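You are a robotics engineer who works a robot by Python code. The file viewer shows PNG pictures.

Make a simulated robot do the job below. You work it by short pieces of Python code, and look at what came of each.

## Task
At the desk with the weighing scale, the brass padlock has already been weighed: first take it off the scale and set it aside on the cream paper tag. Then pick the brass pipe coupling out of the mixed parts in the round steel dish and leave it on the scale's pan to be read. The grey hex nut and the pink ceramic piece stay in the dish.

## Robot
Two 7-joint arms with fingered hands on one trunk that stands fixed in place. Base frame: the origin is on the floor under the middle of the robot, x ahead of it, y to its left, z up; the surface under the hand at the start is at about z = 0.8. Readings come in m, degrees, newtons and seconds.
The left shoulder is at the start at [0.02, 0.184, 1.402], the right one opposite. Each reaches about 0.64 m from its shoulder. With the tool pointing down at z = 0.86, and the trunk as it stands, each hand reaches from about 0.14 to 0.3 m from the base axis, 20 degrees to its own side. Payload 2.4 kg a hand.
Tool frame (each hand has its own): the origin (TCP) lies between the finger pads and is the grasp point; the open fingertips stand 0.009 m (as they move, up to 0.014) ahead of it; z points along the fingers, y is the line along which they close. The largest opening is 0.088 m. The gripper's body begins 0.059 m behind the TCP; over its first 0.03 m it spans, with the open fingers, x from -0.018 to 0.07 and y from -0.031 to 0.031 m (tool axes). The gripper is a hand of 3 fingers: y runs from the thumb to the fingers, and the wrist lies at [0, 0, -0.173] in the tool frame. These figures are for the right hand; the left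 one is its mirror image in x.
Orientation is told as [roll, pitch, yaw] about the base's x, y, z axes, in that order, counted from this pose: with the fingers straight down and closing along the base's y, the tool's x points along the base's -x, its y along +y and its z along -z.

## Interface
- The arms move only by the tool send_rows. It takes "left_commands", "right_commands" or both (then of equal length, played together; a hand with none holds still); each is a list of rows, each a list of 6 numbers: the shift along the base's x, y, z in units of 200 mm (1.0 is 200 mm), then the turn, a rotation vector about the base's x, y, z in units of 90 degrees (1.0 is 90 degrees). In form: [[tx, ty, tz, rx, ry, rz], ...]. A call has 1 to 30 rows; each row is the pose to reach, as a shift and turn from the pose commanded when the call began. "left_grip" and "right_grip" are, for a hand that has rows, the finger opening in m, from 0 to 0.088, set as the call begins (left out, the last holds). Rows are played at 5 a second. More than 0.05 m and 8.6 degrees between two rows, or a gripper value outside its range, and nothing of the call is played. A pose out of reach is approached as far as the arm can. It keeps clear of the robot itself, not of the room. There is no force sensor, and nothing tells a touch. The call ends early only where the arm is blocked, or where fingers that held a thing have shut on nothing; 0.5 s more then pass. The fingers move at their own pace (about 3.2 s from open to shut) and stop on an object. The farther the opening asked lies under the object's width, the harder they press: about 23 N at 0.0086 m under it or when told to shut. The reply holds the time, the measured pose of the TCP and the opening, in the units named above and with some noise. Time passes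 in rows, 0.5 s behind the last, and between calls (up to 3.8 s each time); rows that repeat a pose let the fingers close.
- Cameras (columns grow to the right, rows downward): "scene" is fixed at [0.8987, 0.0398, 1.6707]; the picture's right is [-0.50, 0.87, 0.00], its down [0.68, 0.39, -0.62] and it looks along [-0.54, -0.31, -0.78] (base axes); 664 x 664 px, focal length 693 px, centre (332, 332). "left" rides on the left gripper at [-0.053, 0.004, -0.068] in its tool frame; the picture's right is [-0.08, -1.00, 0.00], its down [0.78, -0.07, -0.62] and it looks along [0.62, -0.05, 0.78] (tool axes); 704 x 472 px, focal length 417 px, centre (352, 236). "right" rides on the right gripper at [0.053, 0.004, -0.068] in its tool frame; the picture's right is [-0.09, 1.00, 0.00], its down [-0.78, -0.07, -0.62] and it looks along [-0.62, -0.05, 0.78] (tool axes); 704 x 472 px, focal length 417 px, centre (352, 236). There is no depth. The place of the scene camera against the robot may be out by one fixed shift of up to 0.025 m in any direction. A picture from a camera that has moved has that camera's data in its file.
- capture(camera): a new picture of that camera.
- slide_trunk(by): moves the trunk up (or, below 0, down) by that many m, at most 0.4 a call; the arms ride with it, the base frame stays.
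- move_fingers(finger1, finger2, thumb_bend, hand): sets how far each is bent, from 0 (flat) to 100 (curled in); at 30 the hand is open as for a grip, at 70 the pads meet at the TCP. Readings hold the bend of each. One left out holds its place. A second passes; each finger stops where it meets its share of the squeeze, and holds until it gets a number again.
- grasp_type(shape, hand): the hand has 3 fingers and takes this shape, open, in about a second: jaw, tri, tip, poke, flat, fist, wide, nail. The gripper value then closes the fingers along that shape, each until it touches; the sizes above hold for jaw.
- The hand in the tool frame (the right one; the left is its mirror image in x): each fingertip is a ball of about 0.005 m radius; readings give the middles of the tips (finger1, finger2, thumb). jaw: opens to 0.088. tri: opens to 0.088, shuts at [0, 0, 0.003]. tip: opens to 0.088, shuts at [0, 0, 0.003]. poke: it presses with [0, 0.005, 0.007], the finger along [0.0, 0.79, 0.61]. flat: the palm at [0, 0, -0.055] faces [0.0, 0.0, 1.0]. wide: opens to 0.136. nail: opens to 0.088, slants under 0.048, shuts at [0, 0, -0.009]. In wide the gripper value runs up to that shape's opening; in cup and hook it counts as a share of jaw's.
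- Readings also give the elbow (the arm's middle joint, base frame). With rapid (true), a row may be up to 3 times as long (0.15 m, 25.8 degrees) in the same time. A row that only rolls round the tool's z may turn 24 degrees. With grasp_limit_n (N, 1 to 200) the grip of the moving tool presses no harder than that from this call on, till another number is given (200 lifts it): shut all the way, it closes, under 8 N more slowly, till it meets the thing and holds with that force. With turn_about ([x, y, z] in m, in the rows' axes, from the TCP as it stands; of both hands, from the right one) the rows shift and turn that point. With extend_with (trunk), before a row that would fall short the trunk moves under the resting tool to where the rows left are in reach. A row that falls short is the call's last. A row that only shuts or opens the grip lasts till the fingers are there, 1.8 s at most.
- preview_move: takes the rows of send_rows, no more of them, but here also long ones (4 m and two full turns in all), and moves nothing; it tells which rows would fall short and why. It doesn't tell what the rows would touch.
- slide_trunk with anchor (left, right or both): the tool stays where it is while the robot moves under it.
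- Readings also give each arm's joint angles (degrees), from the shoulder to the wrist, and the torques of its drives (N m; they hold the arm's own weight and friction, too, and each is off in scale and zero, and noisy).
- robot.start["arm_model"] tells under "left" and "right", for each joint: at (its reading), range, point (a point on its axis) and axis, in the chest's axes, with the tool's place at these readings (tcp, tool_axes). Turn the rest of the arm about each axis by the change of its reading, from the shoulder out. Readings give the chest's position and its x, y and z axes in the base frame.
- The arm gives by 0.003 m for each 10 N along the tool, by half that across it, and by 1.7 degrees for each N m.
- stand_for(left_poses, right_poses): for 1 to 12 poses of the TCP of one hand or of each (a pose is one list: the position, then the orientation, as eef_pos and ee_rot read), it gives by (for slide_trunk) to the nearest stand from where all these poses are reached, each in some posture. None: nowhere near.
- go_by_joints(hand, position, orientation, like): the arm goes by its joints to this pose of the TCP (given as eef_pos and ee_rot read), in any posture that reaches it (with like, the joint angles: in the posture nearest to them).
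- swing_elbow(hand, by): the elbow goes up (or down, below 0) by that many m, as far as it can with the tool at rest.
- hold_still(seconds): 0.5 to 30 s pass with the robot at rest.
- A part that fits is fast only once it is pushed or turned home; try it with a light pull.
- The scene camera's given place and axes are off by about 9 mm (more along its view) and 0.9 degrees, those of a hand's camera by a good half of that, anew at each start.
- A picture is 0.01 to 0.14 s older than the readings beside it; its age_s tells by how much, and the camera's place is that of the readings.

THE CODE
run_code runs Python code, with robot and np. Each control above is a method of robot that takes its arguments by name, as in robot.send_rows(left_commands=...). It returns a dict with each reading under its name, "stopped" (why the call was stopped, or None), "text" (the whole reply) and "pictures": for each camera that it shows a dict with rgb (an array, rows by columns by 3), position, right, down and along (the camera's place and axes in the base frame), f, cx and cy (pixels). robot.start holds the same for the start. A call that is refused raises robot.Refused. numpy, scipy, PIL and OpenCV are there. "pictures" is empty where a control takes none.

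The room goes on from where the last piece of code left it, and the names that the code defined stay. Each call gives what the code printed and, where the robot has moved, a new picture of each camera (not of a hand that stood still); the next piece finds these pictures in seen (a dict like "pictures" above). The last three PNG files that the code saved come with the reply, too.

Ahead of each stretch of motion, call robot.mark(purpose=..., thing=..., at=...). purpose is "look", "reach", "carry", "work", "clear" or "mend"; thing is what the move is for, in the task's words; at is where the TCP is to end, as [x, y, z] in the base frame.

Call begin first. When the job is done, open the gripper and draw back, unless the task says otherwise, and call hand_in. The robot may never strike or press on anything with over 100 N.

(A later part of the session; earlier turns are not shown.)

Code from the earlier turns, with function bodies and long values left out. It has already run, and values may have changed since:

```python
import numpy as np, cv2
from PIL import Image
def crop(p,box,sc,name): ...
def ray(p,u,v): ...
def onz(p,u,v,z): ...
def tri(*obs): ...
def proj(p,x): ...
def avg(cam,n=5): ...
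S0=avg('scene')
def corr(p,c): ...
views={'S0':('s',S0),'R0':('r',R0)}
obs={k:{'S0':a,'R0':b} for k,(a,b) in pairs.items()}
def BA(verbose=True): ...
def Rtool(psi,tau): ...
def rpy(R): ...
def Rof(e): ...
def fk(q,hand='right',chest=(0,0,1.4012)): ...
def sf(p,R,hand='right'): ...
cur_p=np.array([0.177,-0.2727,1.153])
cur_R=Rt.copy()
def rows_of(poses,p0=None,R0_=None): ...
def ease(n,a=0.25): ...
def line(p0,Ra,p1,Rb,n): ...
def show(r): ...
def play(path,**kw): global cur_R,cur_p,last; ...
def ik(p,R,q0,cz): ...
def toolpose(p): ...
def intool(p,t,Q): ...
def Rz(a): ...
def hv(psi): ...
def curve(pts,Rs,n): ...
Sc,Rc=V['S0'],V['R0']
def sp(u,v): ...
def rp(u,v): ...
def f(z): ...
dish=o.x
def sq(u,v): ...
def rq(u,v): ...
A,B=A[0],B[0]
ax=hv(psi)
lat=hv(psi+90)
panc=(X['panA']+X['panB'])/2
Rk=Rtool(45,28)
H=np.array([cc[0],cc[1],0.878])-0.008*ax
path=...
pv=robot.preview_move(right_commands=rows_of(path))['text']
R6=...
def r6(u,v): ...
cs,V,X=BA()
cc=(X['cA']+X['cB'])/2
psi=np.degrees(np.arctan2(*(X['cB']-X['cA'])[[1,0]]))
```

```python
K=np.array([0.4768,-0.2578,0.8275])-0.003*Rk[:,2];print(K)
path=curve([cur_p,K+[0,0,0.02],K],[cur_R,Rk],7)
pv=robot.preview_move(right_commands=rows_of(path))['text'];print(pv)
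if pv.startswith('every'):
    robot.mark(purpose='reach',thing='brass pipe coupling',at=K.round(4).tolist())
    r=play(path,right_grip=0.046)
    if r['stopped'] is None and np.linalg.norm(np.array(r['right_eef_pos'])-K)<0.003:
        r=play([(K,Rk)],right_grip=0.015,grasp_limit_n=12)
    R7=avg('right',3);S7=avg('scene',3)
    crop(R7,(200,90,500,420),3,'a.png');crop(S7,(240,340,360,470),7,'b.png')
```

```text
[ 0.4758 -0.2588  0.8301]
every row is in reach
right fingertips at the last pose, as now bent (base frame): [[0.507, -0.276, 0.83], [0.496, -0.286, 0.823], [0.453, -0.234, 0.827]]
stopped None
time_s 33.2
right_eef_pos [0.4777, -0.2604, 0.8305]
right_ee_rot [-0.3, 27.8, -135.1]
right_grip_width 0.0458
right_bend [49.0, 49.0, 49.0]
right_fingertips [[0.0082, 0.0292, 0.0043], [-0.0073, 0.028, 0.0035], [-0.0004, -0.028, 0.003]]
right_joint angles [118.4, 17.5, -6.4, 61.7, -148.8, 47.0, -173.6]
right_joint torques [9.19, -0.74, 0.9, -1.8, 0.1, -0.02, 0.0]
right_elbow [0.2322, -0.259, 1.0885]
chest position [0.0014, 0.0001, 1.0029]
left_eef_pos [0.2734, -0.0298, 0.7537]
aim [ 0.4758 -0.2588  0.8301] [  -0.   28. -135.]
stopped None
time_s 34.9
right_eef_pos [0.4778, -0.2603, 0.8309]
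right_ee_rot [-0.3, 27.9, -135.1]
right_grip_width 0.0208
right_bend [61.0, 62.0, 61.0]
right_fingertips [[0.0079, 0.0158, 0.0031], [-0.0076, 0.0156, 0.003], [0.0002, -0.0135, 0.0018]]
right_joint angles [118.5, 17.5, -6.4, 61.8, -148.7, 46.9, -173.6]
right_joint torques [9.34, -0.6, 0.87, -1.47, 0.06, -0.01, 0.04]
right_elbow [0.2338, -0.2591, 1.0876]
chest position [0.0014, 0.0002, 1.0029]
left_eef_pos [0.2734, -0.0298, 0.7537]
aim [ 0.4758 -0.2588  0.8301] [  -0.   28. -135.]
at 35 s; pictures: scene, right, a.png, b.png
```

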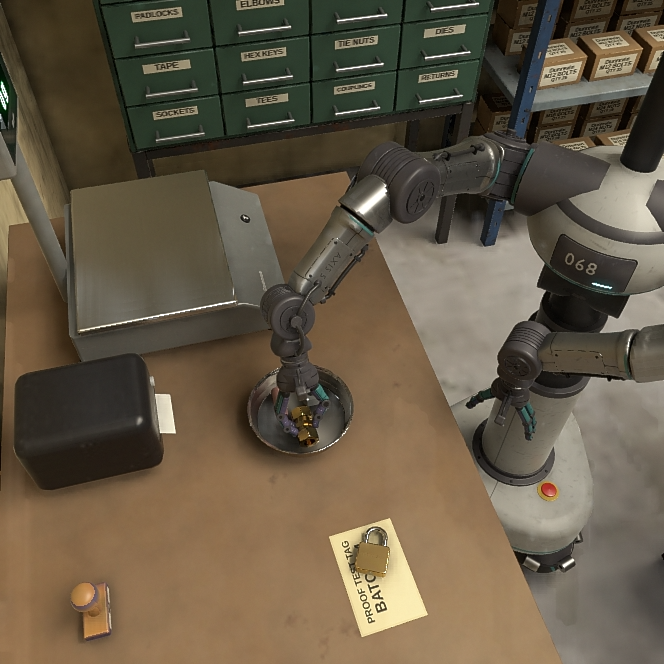

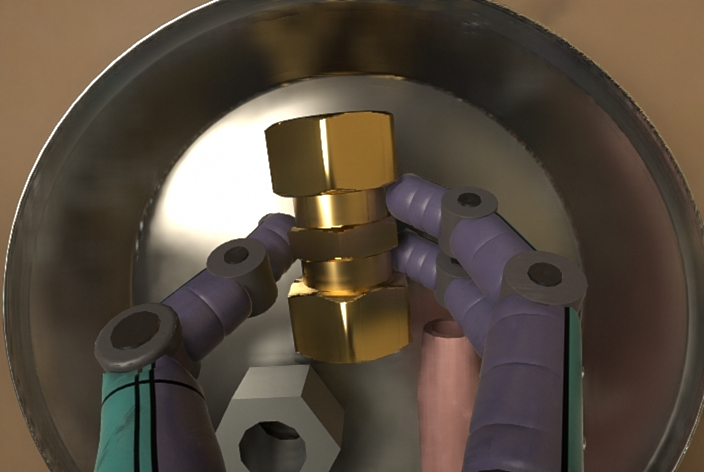

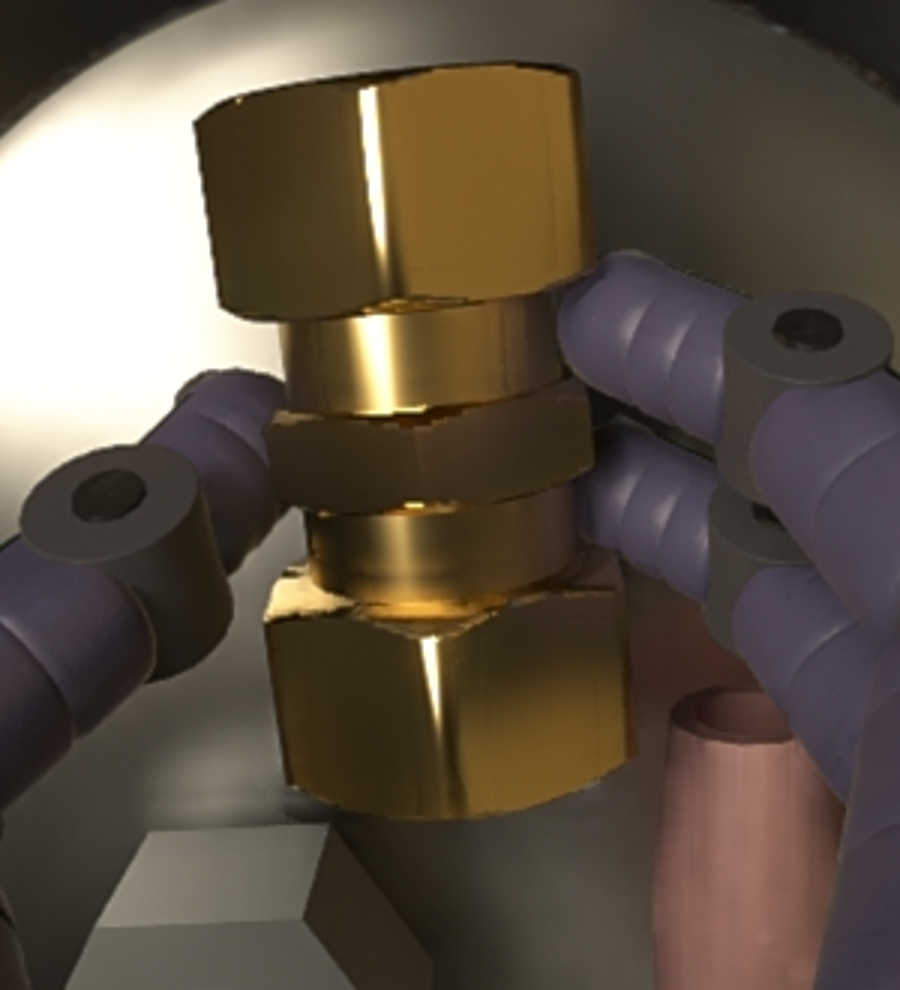

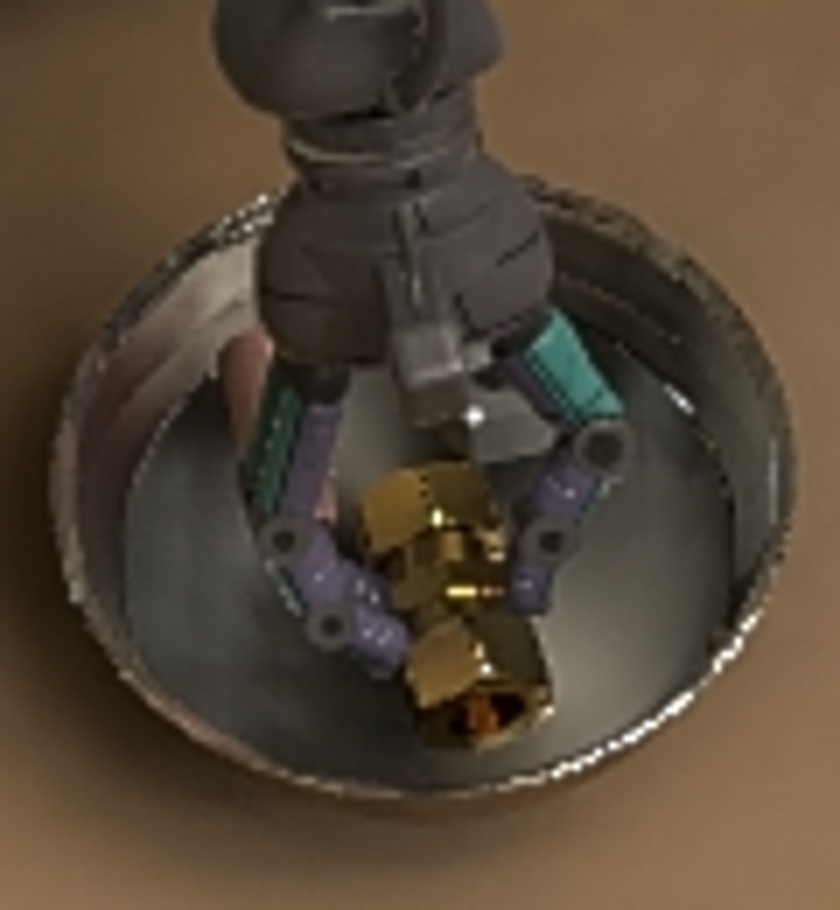

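```python
Rq=Rz(-93)@Rk
Pq=np.array([*(panc-0.028*hv(-50))[:2],0.9195]);print(Pq,np.linalg.norm(Pq+[0,0,0.015]-0.173*Rq[:,2]-[0.02,-0.184,1.003]))
pts=[cur_p,cur_p+[0,0,0.04],[0.462,-0.29,0.922],[0.42,-0.39,0.957],[0.355,-0.55,0.955],Pq+[0,0,0.014]]
path=curve(pts,[Rk,Rk,Rz(-12)@Rk,Rz(-42)@Rk,Rz(-84)@Rk,Rq],24)
pv=robot.preview_move(right_commands=rows_of(path+[(Pq,Rq)]))['text'];print(pv)
if pv.startswith('every'):
    robot.mark(purpose='carry',thing='brass pipe coupling',at=Pq.round(4).tolist())
    r=play(path)
    R8=avg('right',3);S8=avg('scene',3)
    crop(R8,(200,90,500,420),3,'a.png');crop(S8,(100,130,240,280),6,'b.png')
```

```text
[ 0.3366 -0.6018  0.9195] 0.45127385633271927
every row is in reach
right fingertips at the last pose, as now bent (base frame): [[0.331, -0.619, 0.921], [0.322, -0.608, 0.913], [0.348, -0.593, 0.918]]
stopped None
time_s 40.2
right_eef_pos [0.3369, -0.6022, 0.9351]
right_ee_rot [0.0, 28.1, 132.1]
right_grip_width 0.0205
right_bend [61.0, 62.0, 61.0]
right_fingertips [[0.0075, 0.0151, 0.0031], [-0.0076, 0.0156, 0.003], [0.0, -0.0147, 0.0026]]
right_joint angles [123.7, 37.4, -58.5, 38.7, -138.4, 57.1, -109.7]
right_joint torques [7.19, -5.08, -0.34, -1.66, 0.06, -0.3, -0.03]
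right_elbow [0.1737, -0.3464, 1.0886]
chest position [0.0014, 0.0001, 1.0027]
left_eef_pos [0.2734, -0.0298, 0.7537]
aim [ 0.3366 -0.6018  0.9335] [  0.  28. 132.]
at 40 s; pictures: scene, right, a.png, b.png
```

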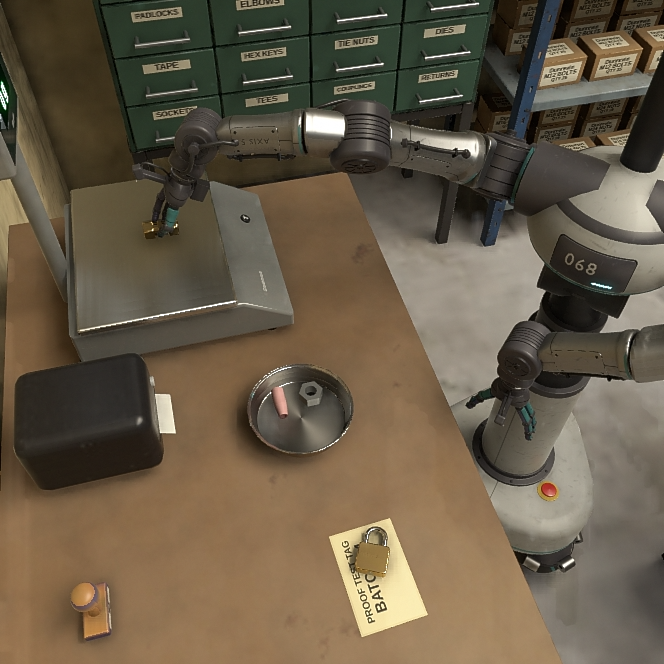

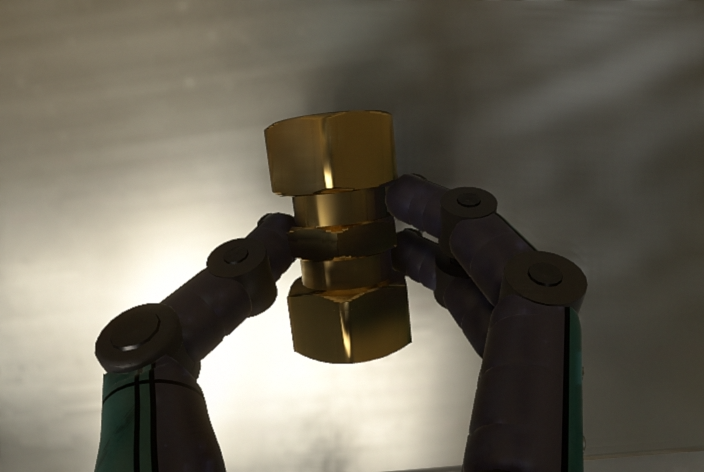

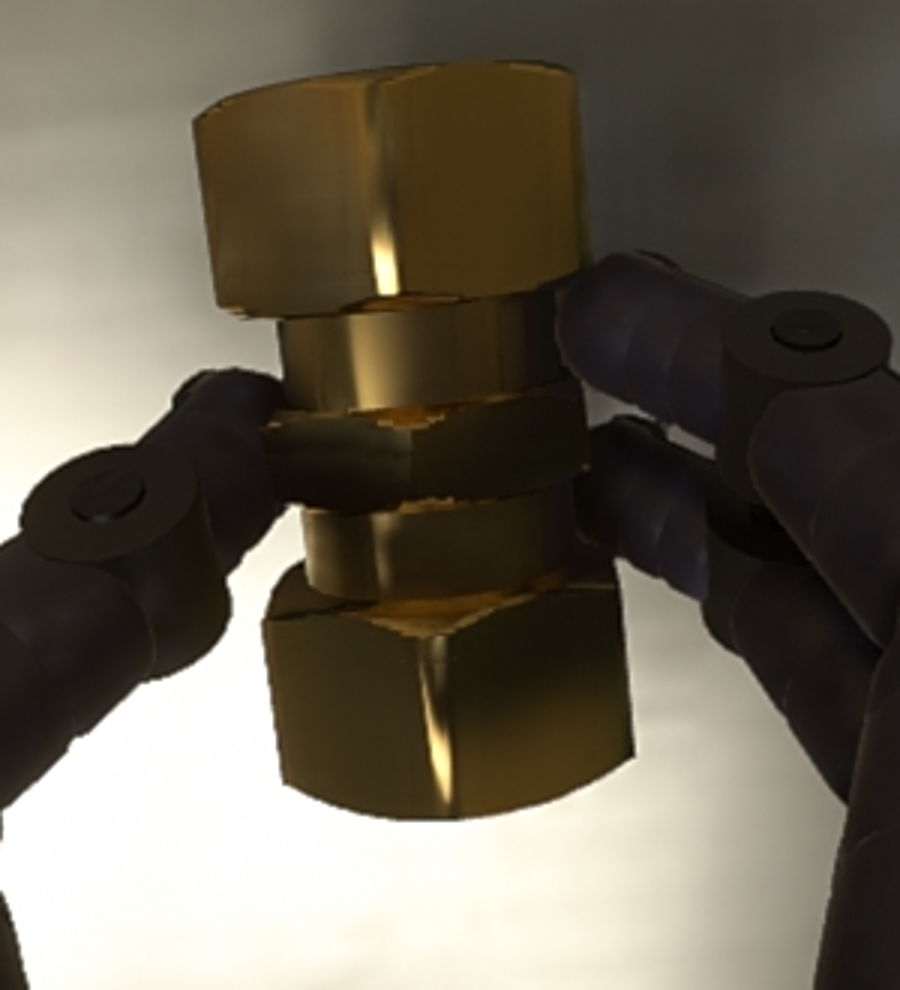

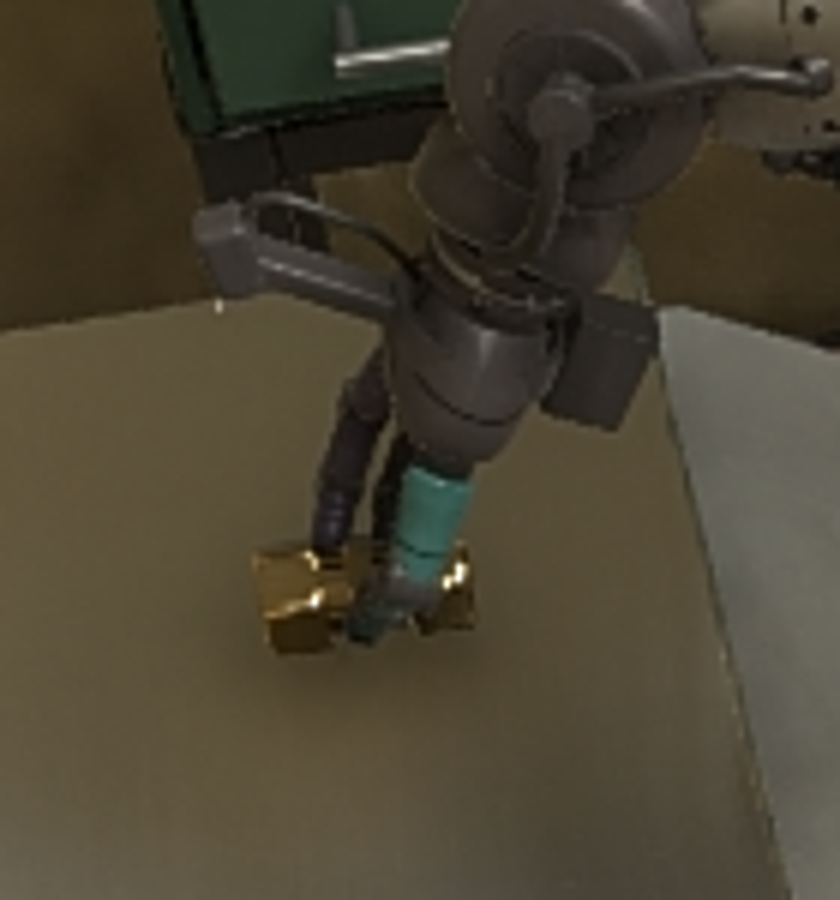

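```python
print(toolpose(R7)[0],toolpose(R8)[0])
r=play(line(cur_p,cur_R,Pq,Rq,4))
R9=avg('right',3);S9=avg('scene',3);print(toolpose(R9)[0])
crop(R9,(200,90,500,420),3,'a.png');crop(S9,(100,130,240,280),6,'b.png')
```

```text
[ 0.478  -0.2595  0.8308] [ 0.336  -0.6039  0.9349]
stopped None
time_s 41.1
right_eef_pos [0.338, -0.6023, 0.9214]
right_ee_rot [0.1, 28.1, 132.0]
right_grip_width 0.0207
right_bend [61.0, 62.0, 61.0]
right_fingertips [[0.0075, 0.0151, 0.0031], [-0.0076, 0.0156, 0.003], [0.0, -0.0147, 0.0026]]
right_joint angles [122.6, 37.3, -57.4, 40.8, -137.5, 54.6, -111.0]
right_joint torques [4.66, -3.31, 0.39, -1.23, 0.12, 0.13, 0.06]
right_elbow [0.1768, -0.3473, 1.084]
chest position [0.0012, 0.0004, 1.0027]
left_eef_pos [0.2732, -0.0297, 0.7538]
aim [ 0.3366 -0.6018  0.9195] [  0.  28. 132.]
[ 0.3358 -0.6024  0.9222]
at 41 s; pictures: scene, right, a.png, b.png
```

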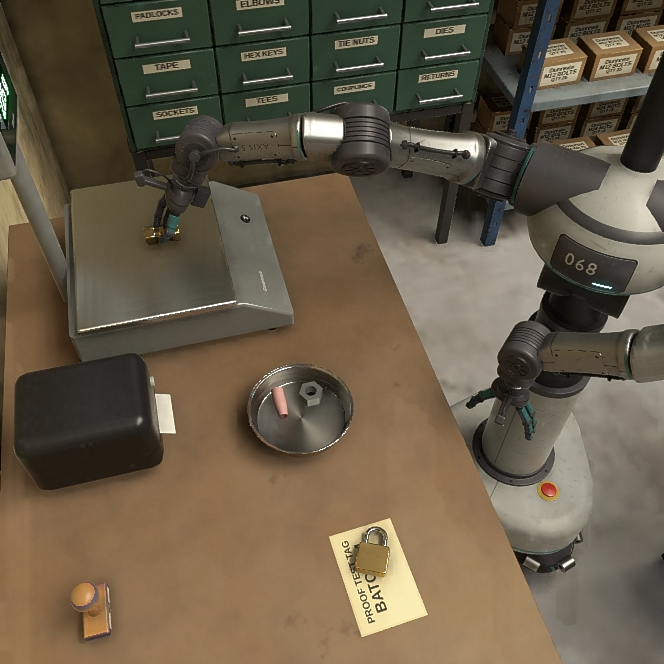

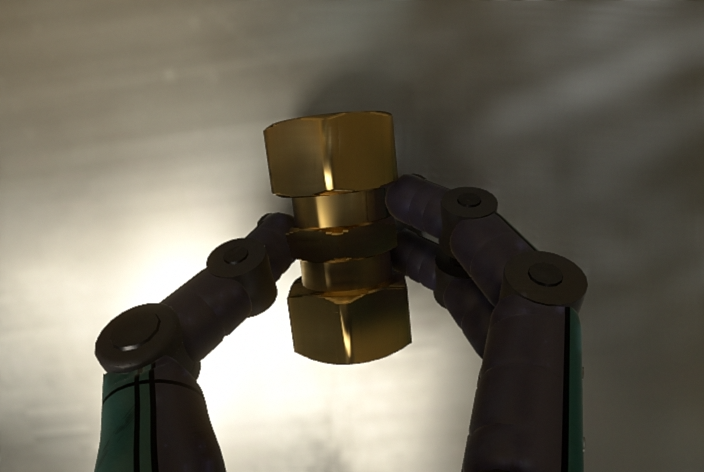

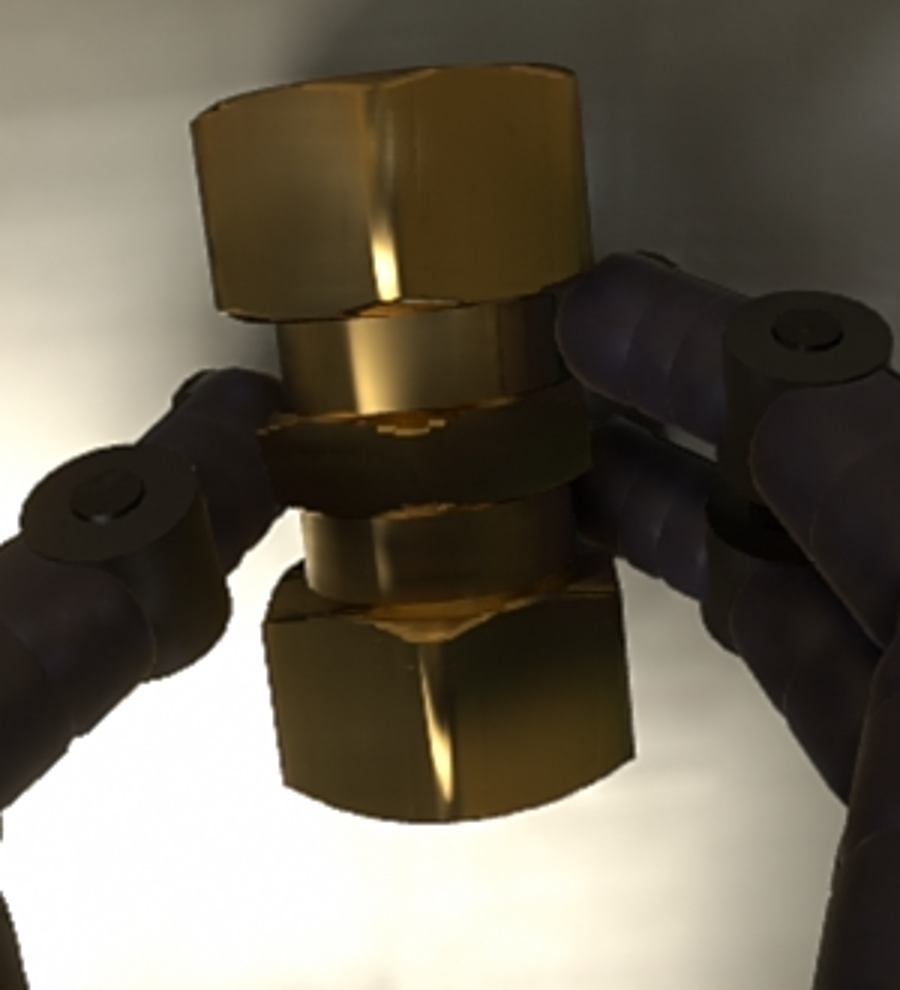

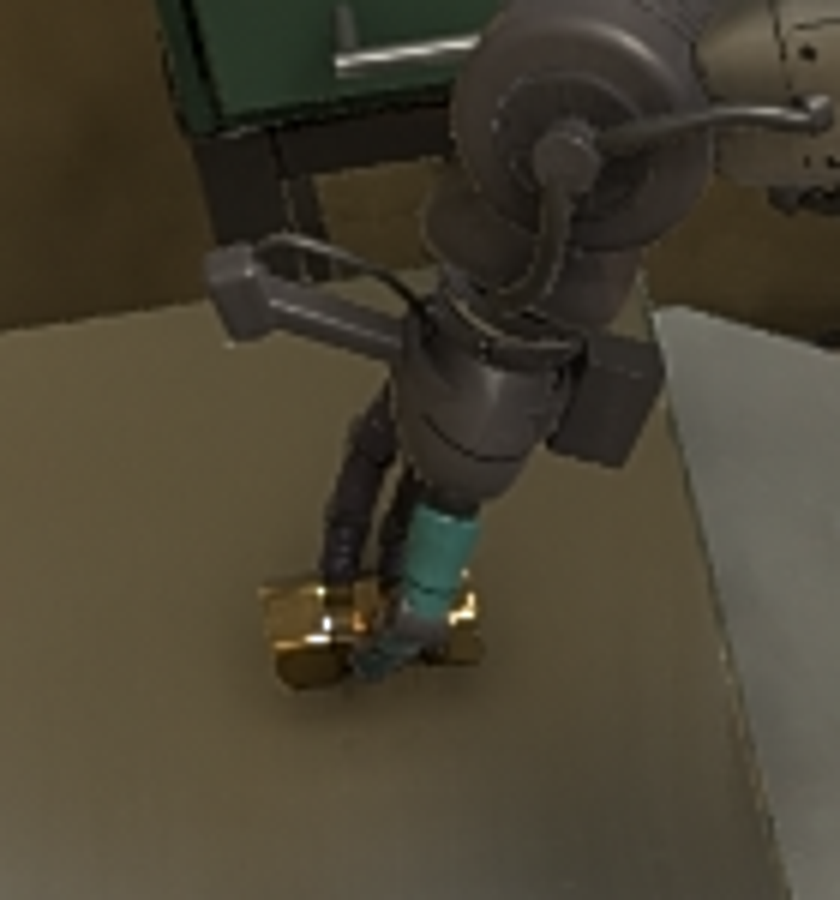

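```python
End=np.array([0.275,-0.525,1.03])
robot.mark(purpose='clear',thing='brass pipe coupling',at=End.tolist())
r=play([(cur_p,cur_R)],right_grip=0.05)
```

```text
stopped None
time_s 42.7
right_eef_pos [0.3382, -0.6027, 0.9202]
right_ee_rot [0.0, 28.0, 132.2]
right_grip_width 0.0485
right_bend [47.0, 48.0, 49.0]
right_fingertips [[0.0084, 0.0293, 0.0028], [-0.0075, 0.0306, 0.0042], [0.0005, -0.0306, 0.0015]]
right_joint angles [122.5, 37.3, -57.3, 40.7, -137.5, 54.6, -111.0]
right_joint torques [6.71, -4.28, -0.49, -1.65, 0.05, -0.2, 0.03]
right_elbow [0.1768, -0.3473, 1.084]
chest position [0.0014, 0.0001, 1.0027]
left_eef_pos [0.2734, -0.0298, 0.7537]
aim [ 0.3366 -0.6018  0.9195] [  0.  28. 132.]
at 43 s; pictures: scene, right
```

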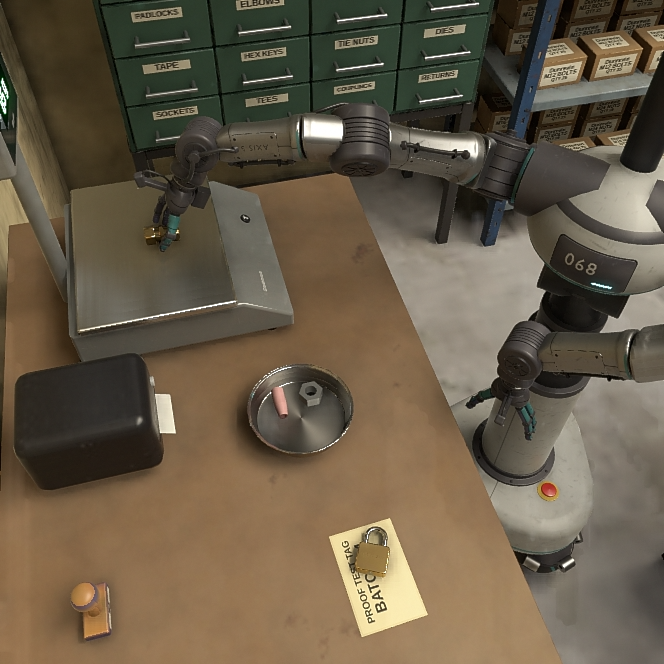

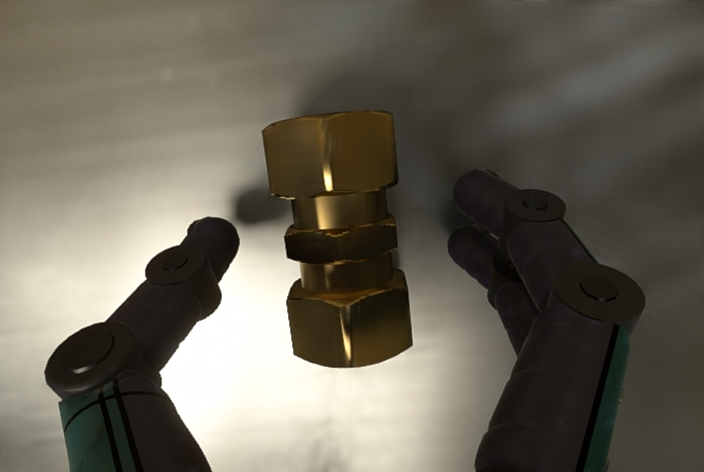

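```python
path=curve([cur_p,cur_p+[-0.012,0.014,0.04],End],[cur_R,cur_R],9)
pv=robot.preview_move(right_commands=rows_of(path))['text'];print(pv)
if pv.startswith('every'):
    r=play(path,right_grip=0.088)
    SF=avg('scene',3);RF=avg('right',2)
    print(onz(corr(R9,cs['r']),338,240,0.93))
    a=np.concatenate([S0['rgb'][150:660,0:460],SF['rgb'][150:660,0:460]],1)
    Image.fromarray(a.astype(np.uint8)).resize((1380,765),Image.BICUBIC).save('a.png')
    print(proj(corr(RF,cs['r']),onz(corr(R9,cs['r']),338,240,0.93)))
```

```text
every row is in reach
right fingertips at the last pose, as now bent (base frame): [[0.259, -0.551, 1.031], [0.25, -0.541, 1.023], [0.299, -0.505, 1.028]]
stopped None
time_s 44.8
right_eef_pos [0.2756, -0.5253, 1.0309]
right_ee_rot [0.0, 28.1, 132.1]
right_grip_width 0.0872
right_bend [29.0, 30.0, 31.0]
right_fingertips [[0.0077, 0.0506, 0.0028], [-0.0082, 0.0492, 0.0038], [-0.0004, -0.0493, 0.0024]]
right_joint angles [147.7, 10.9, -72.3, 78.5, -137.6, 57.2, -122.0]
right_joint torques [4.22, -3.44, -0.86, -1.72, 0.11, -0.06, -0.02]
right_elbow [0.1473, -0.2534, 1.1926]
chest position [0.0, 0.0002, 1.0014]
left_eef_pos [0.2734, -0.0297, 0.7538]
aim [ 0.275 -0.525  1.03 ] [  0.  28. 132.]
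[ 0.3371 -0.6032  0.93  ]
[353.9882 -41.3267]
at 45 s; pictures: scene, right, a.png
```

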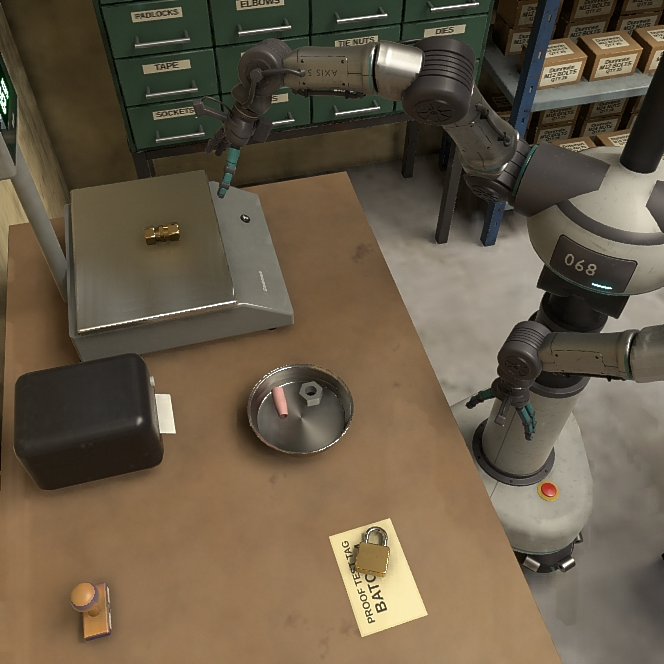

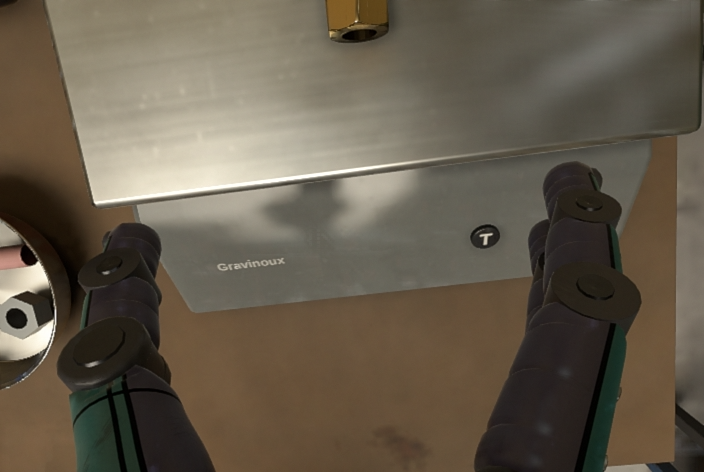

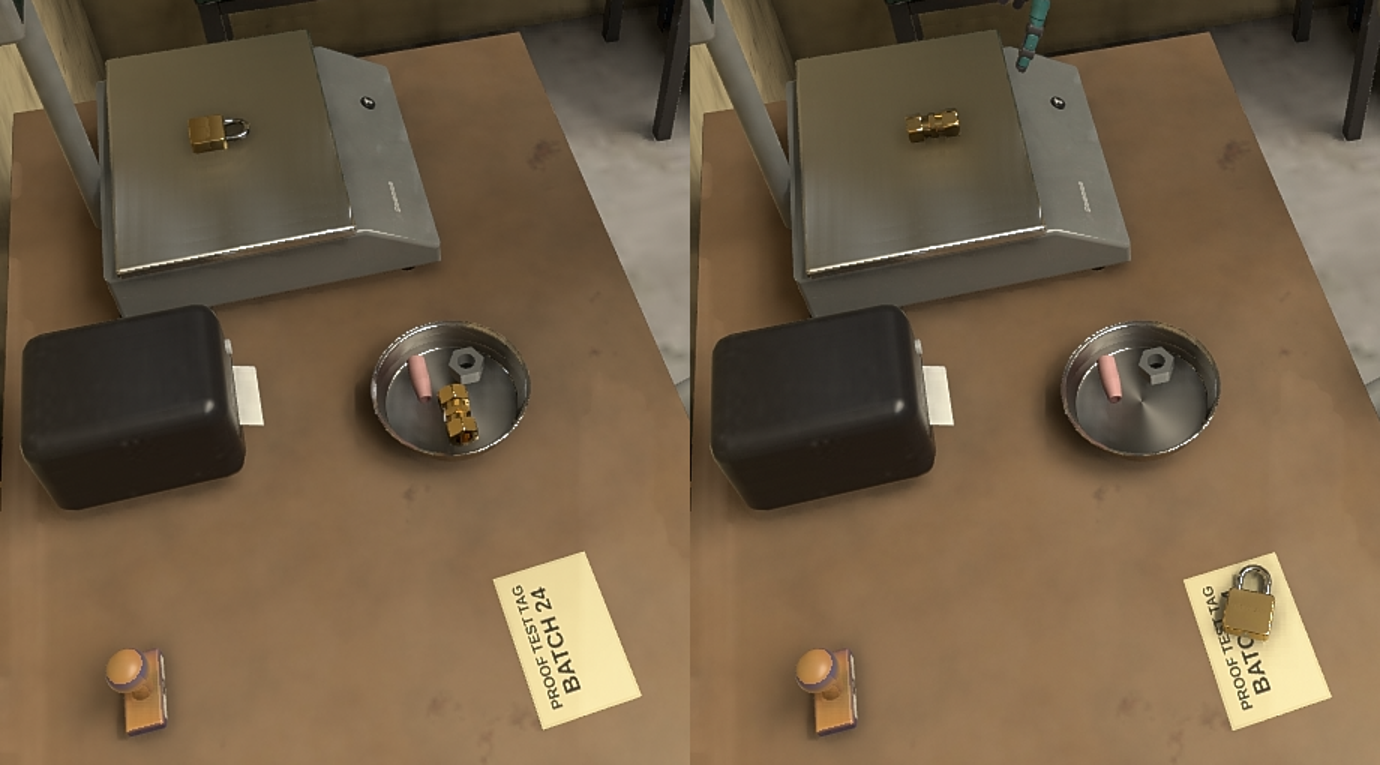

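Request:
hand_in()

```text
Handed in.
```

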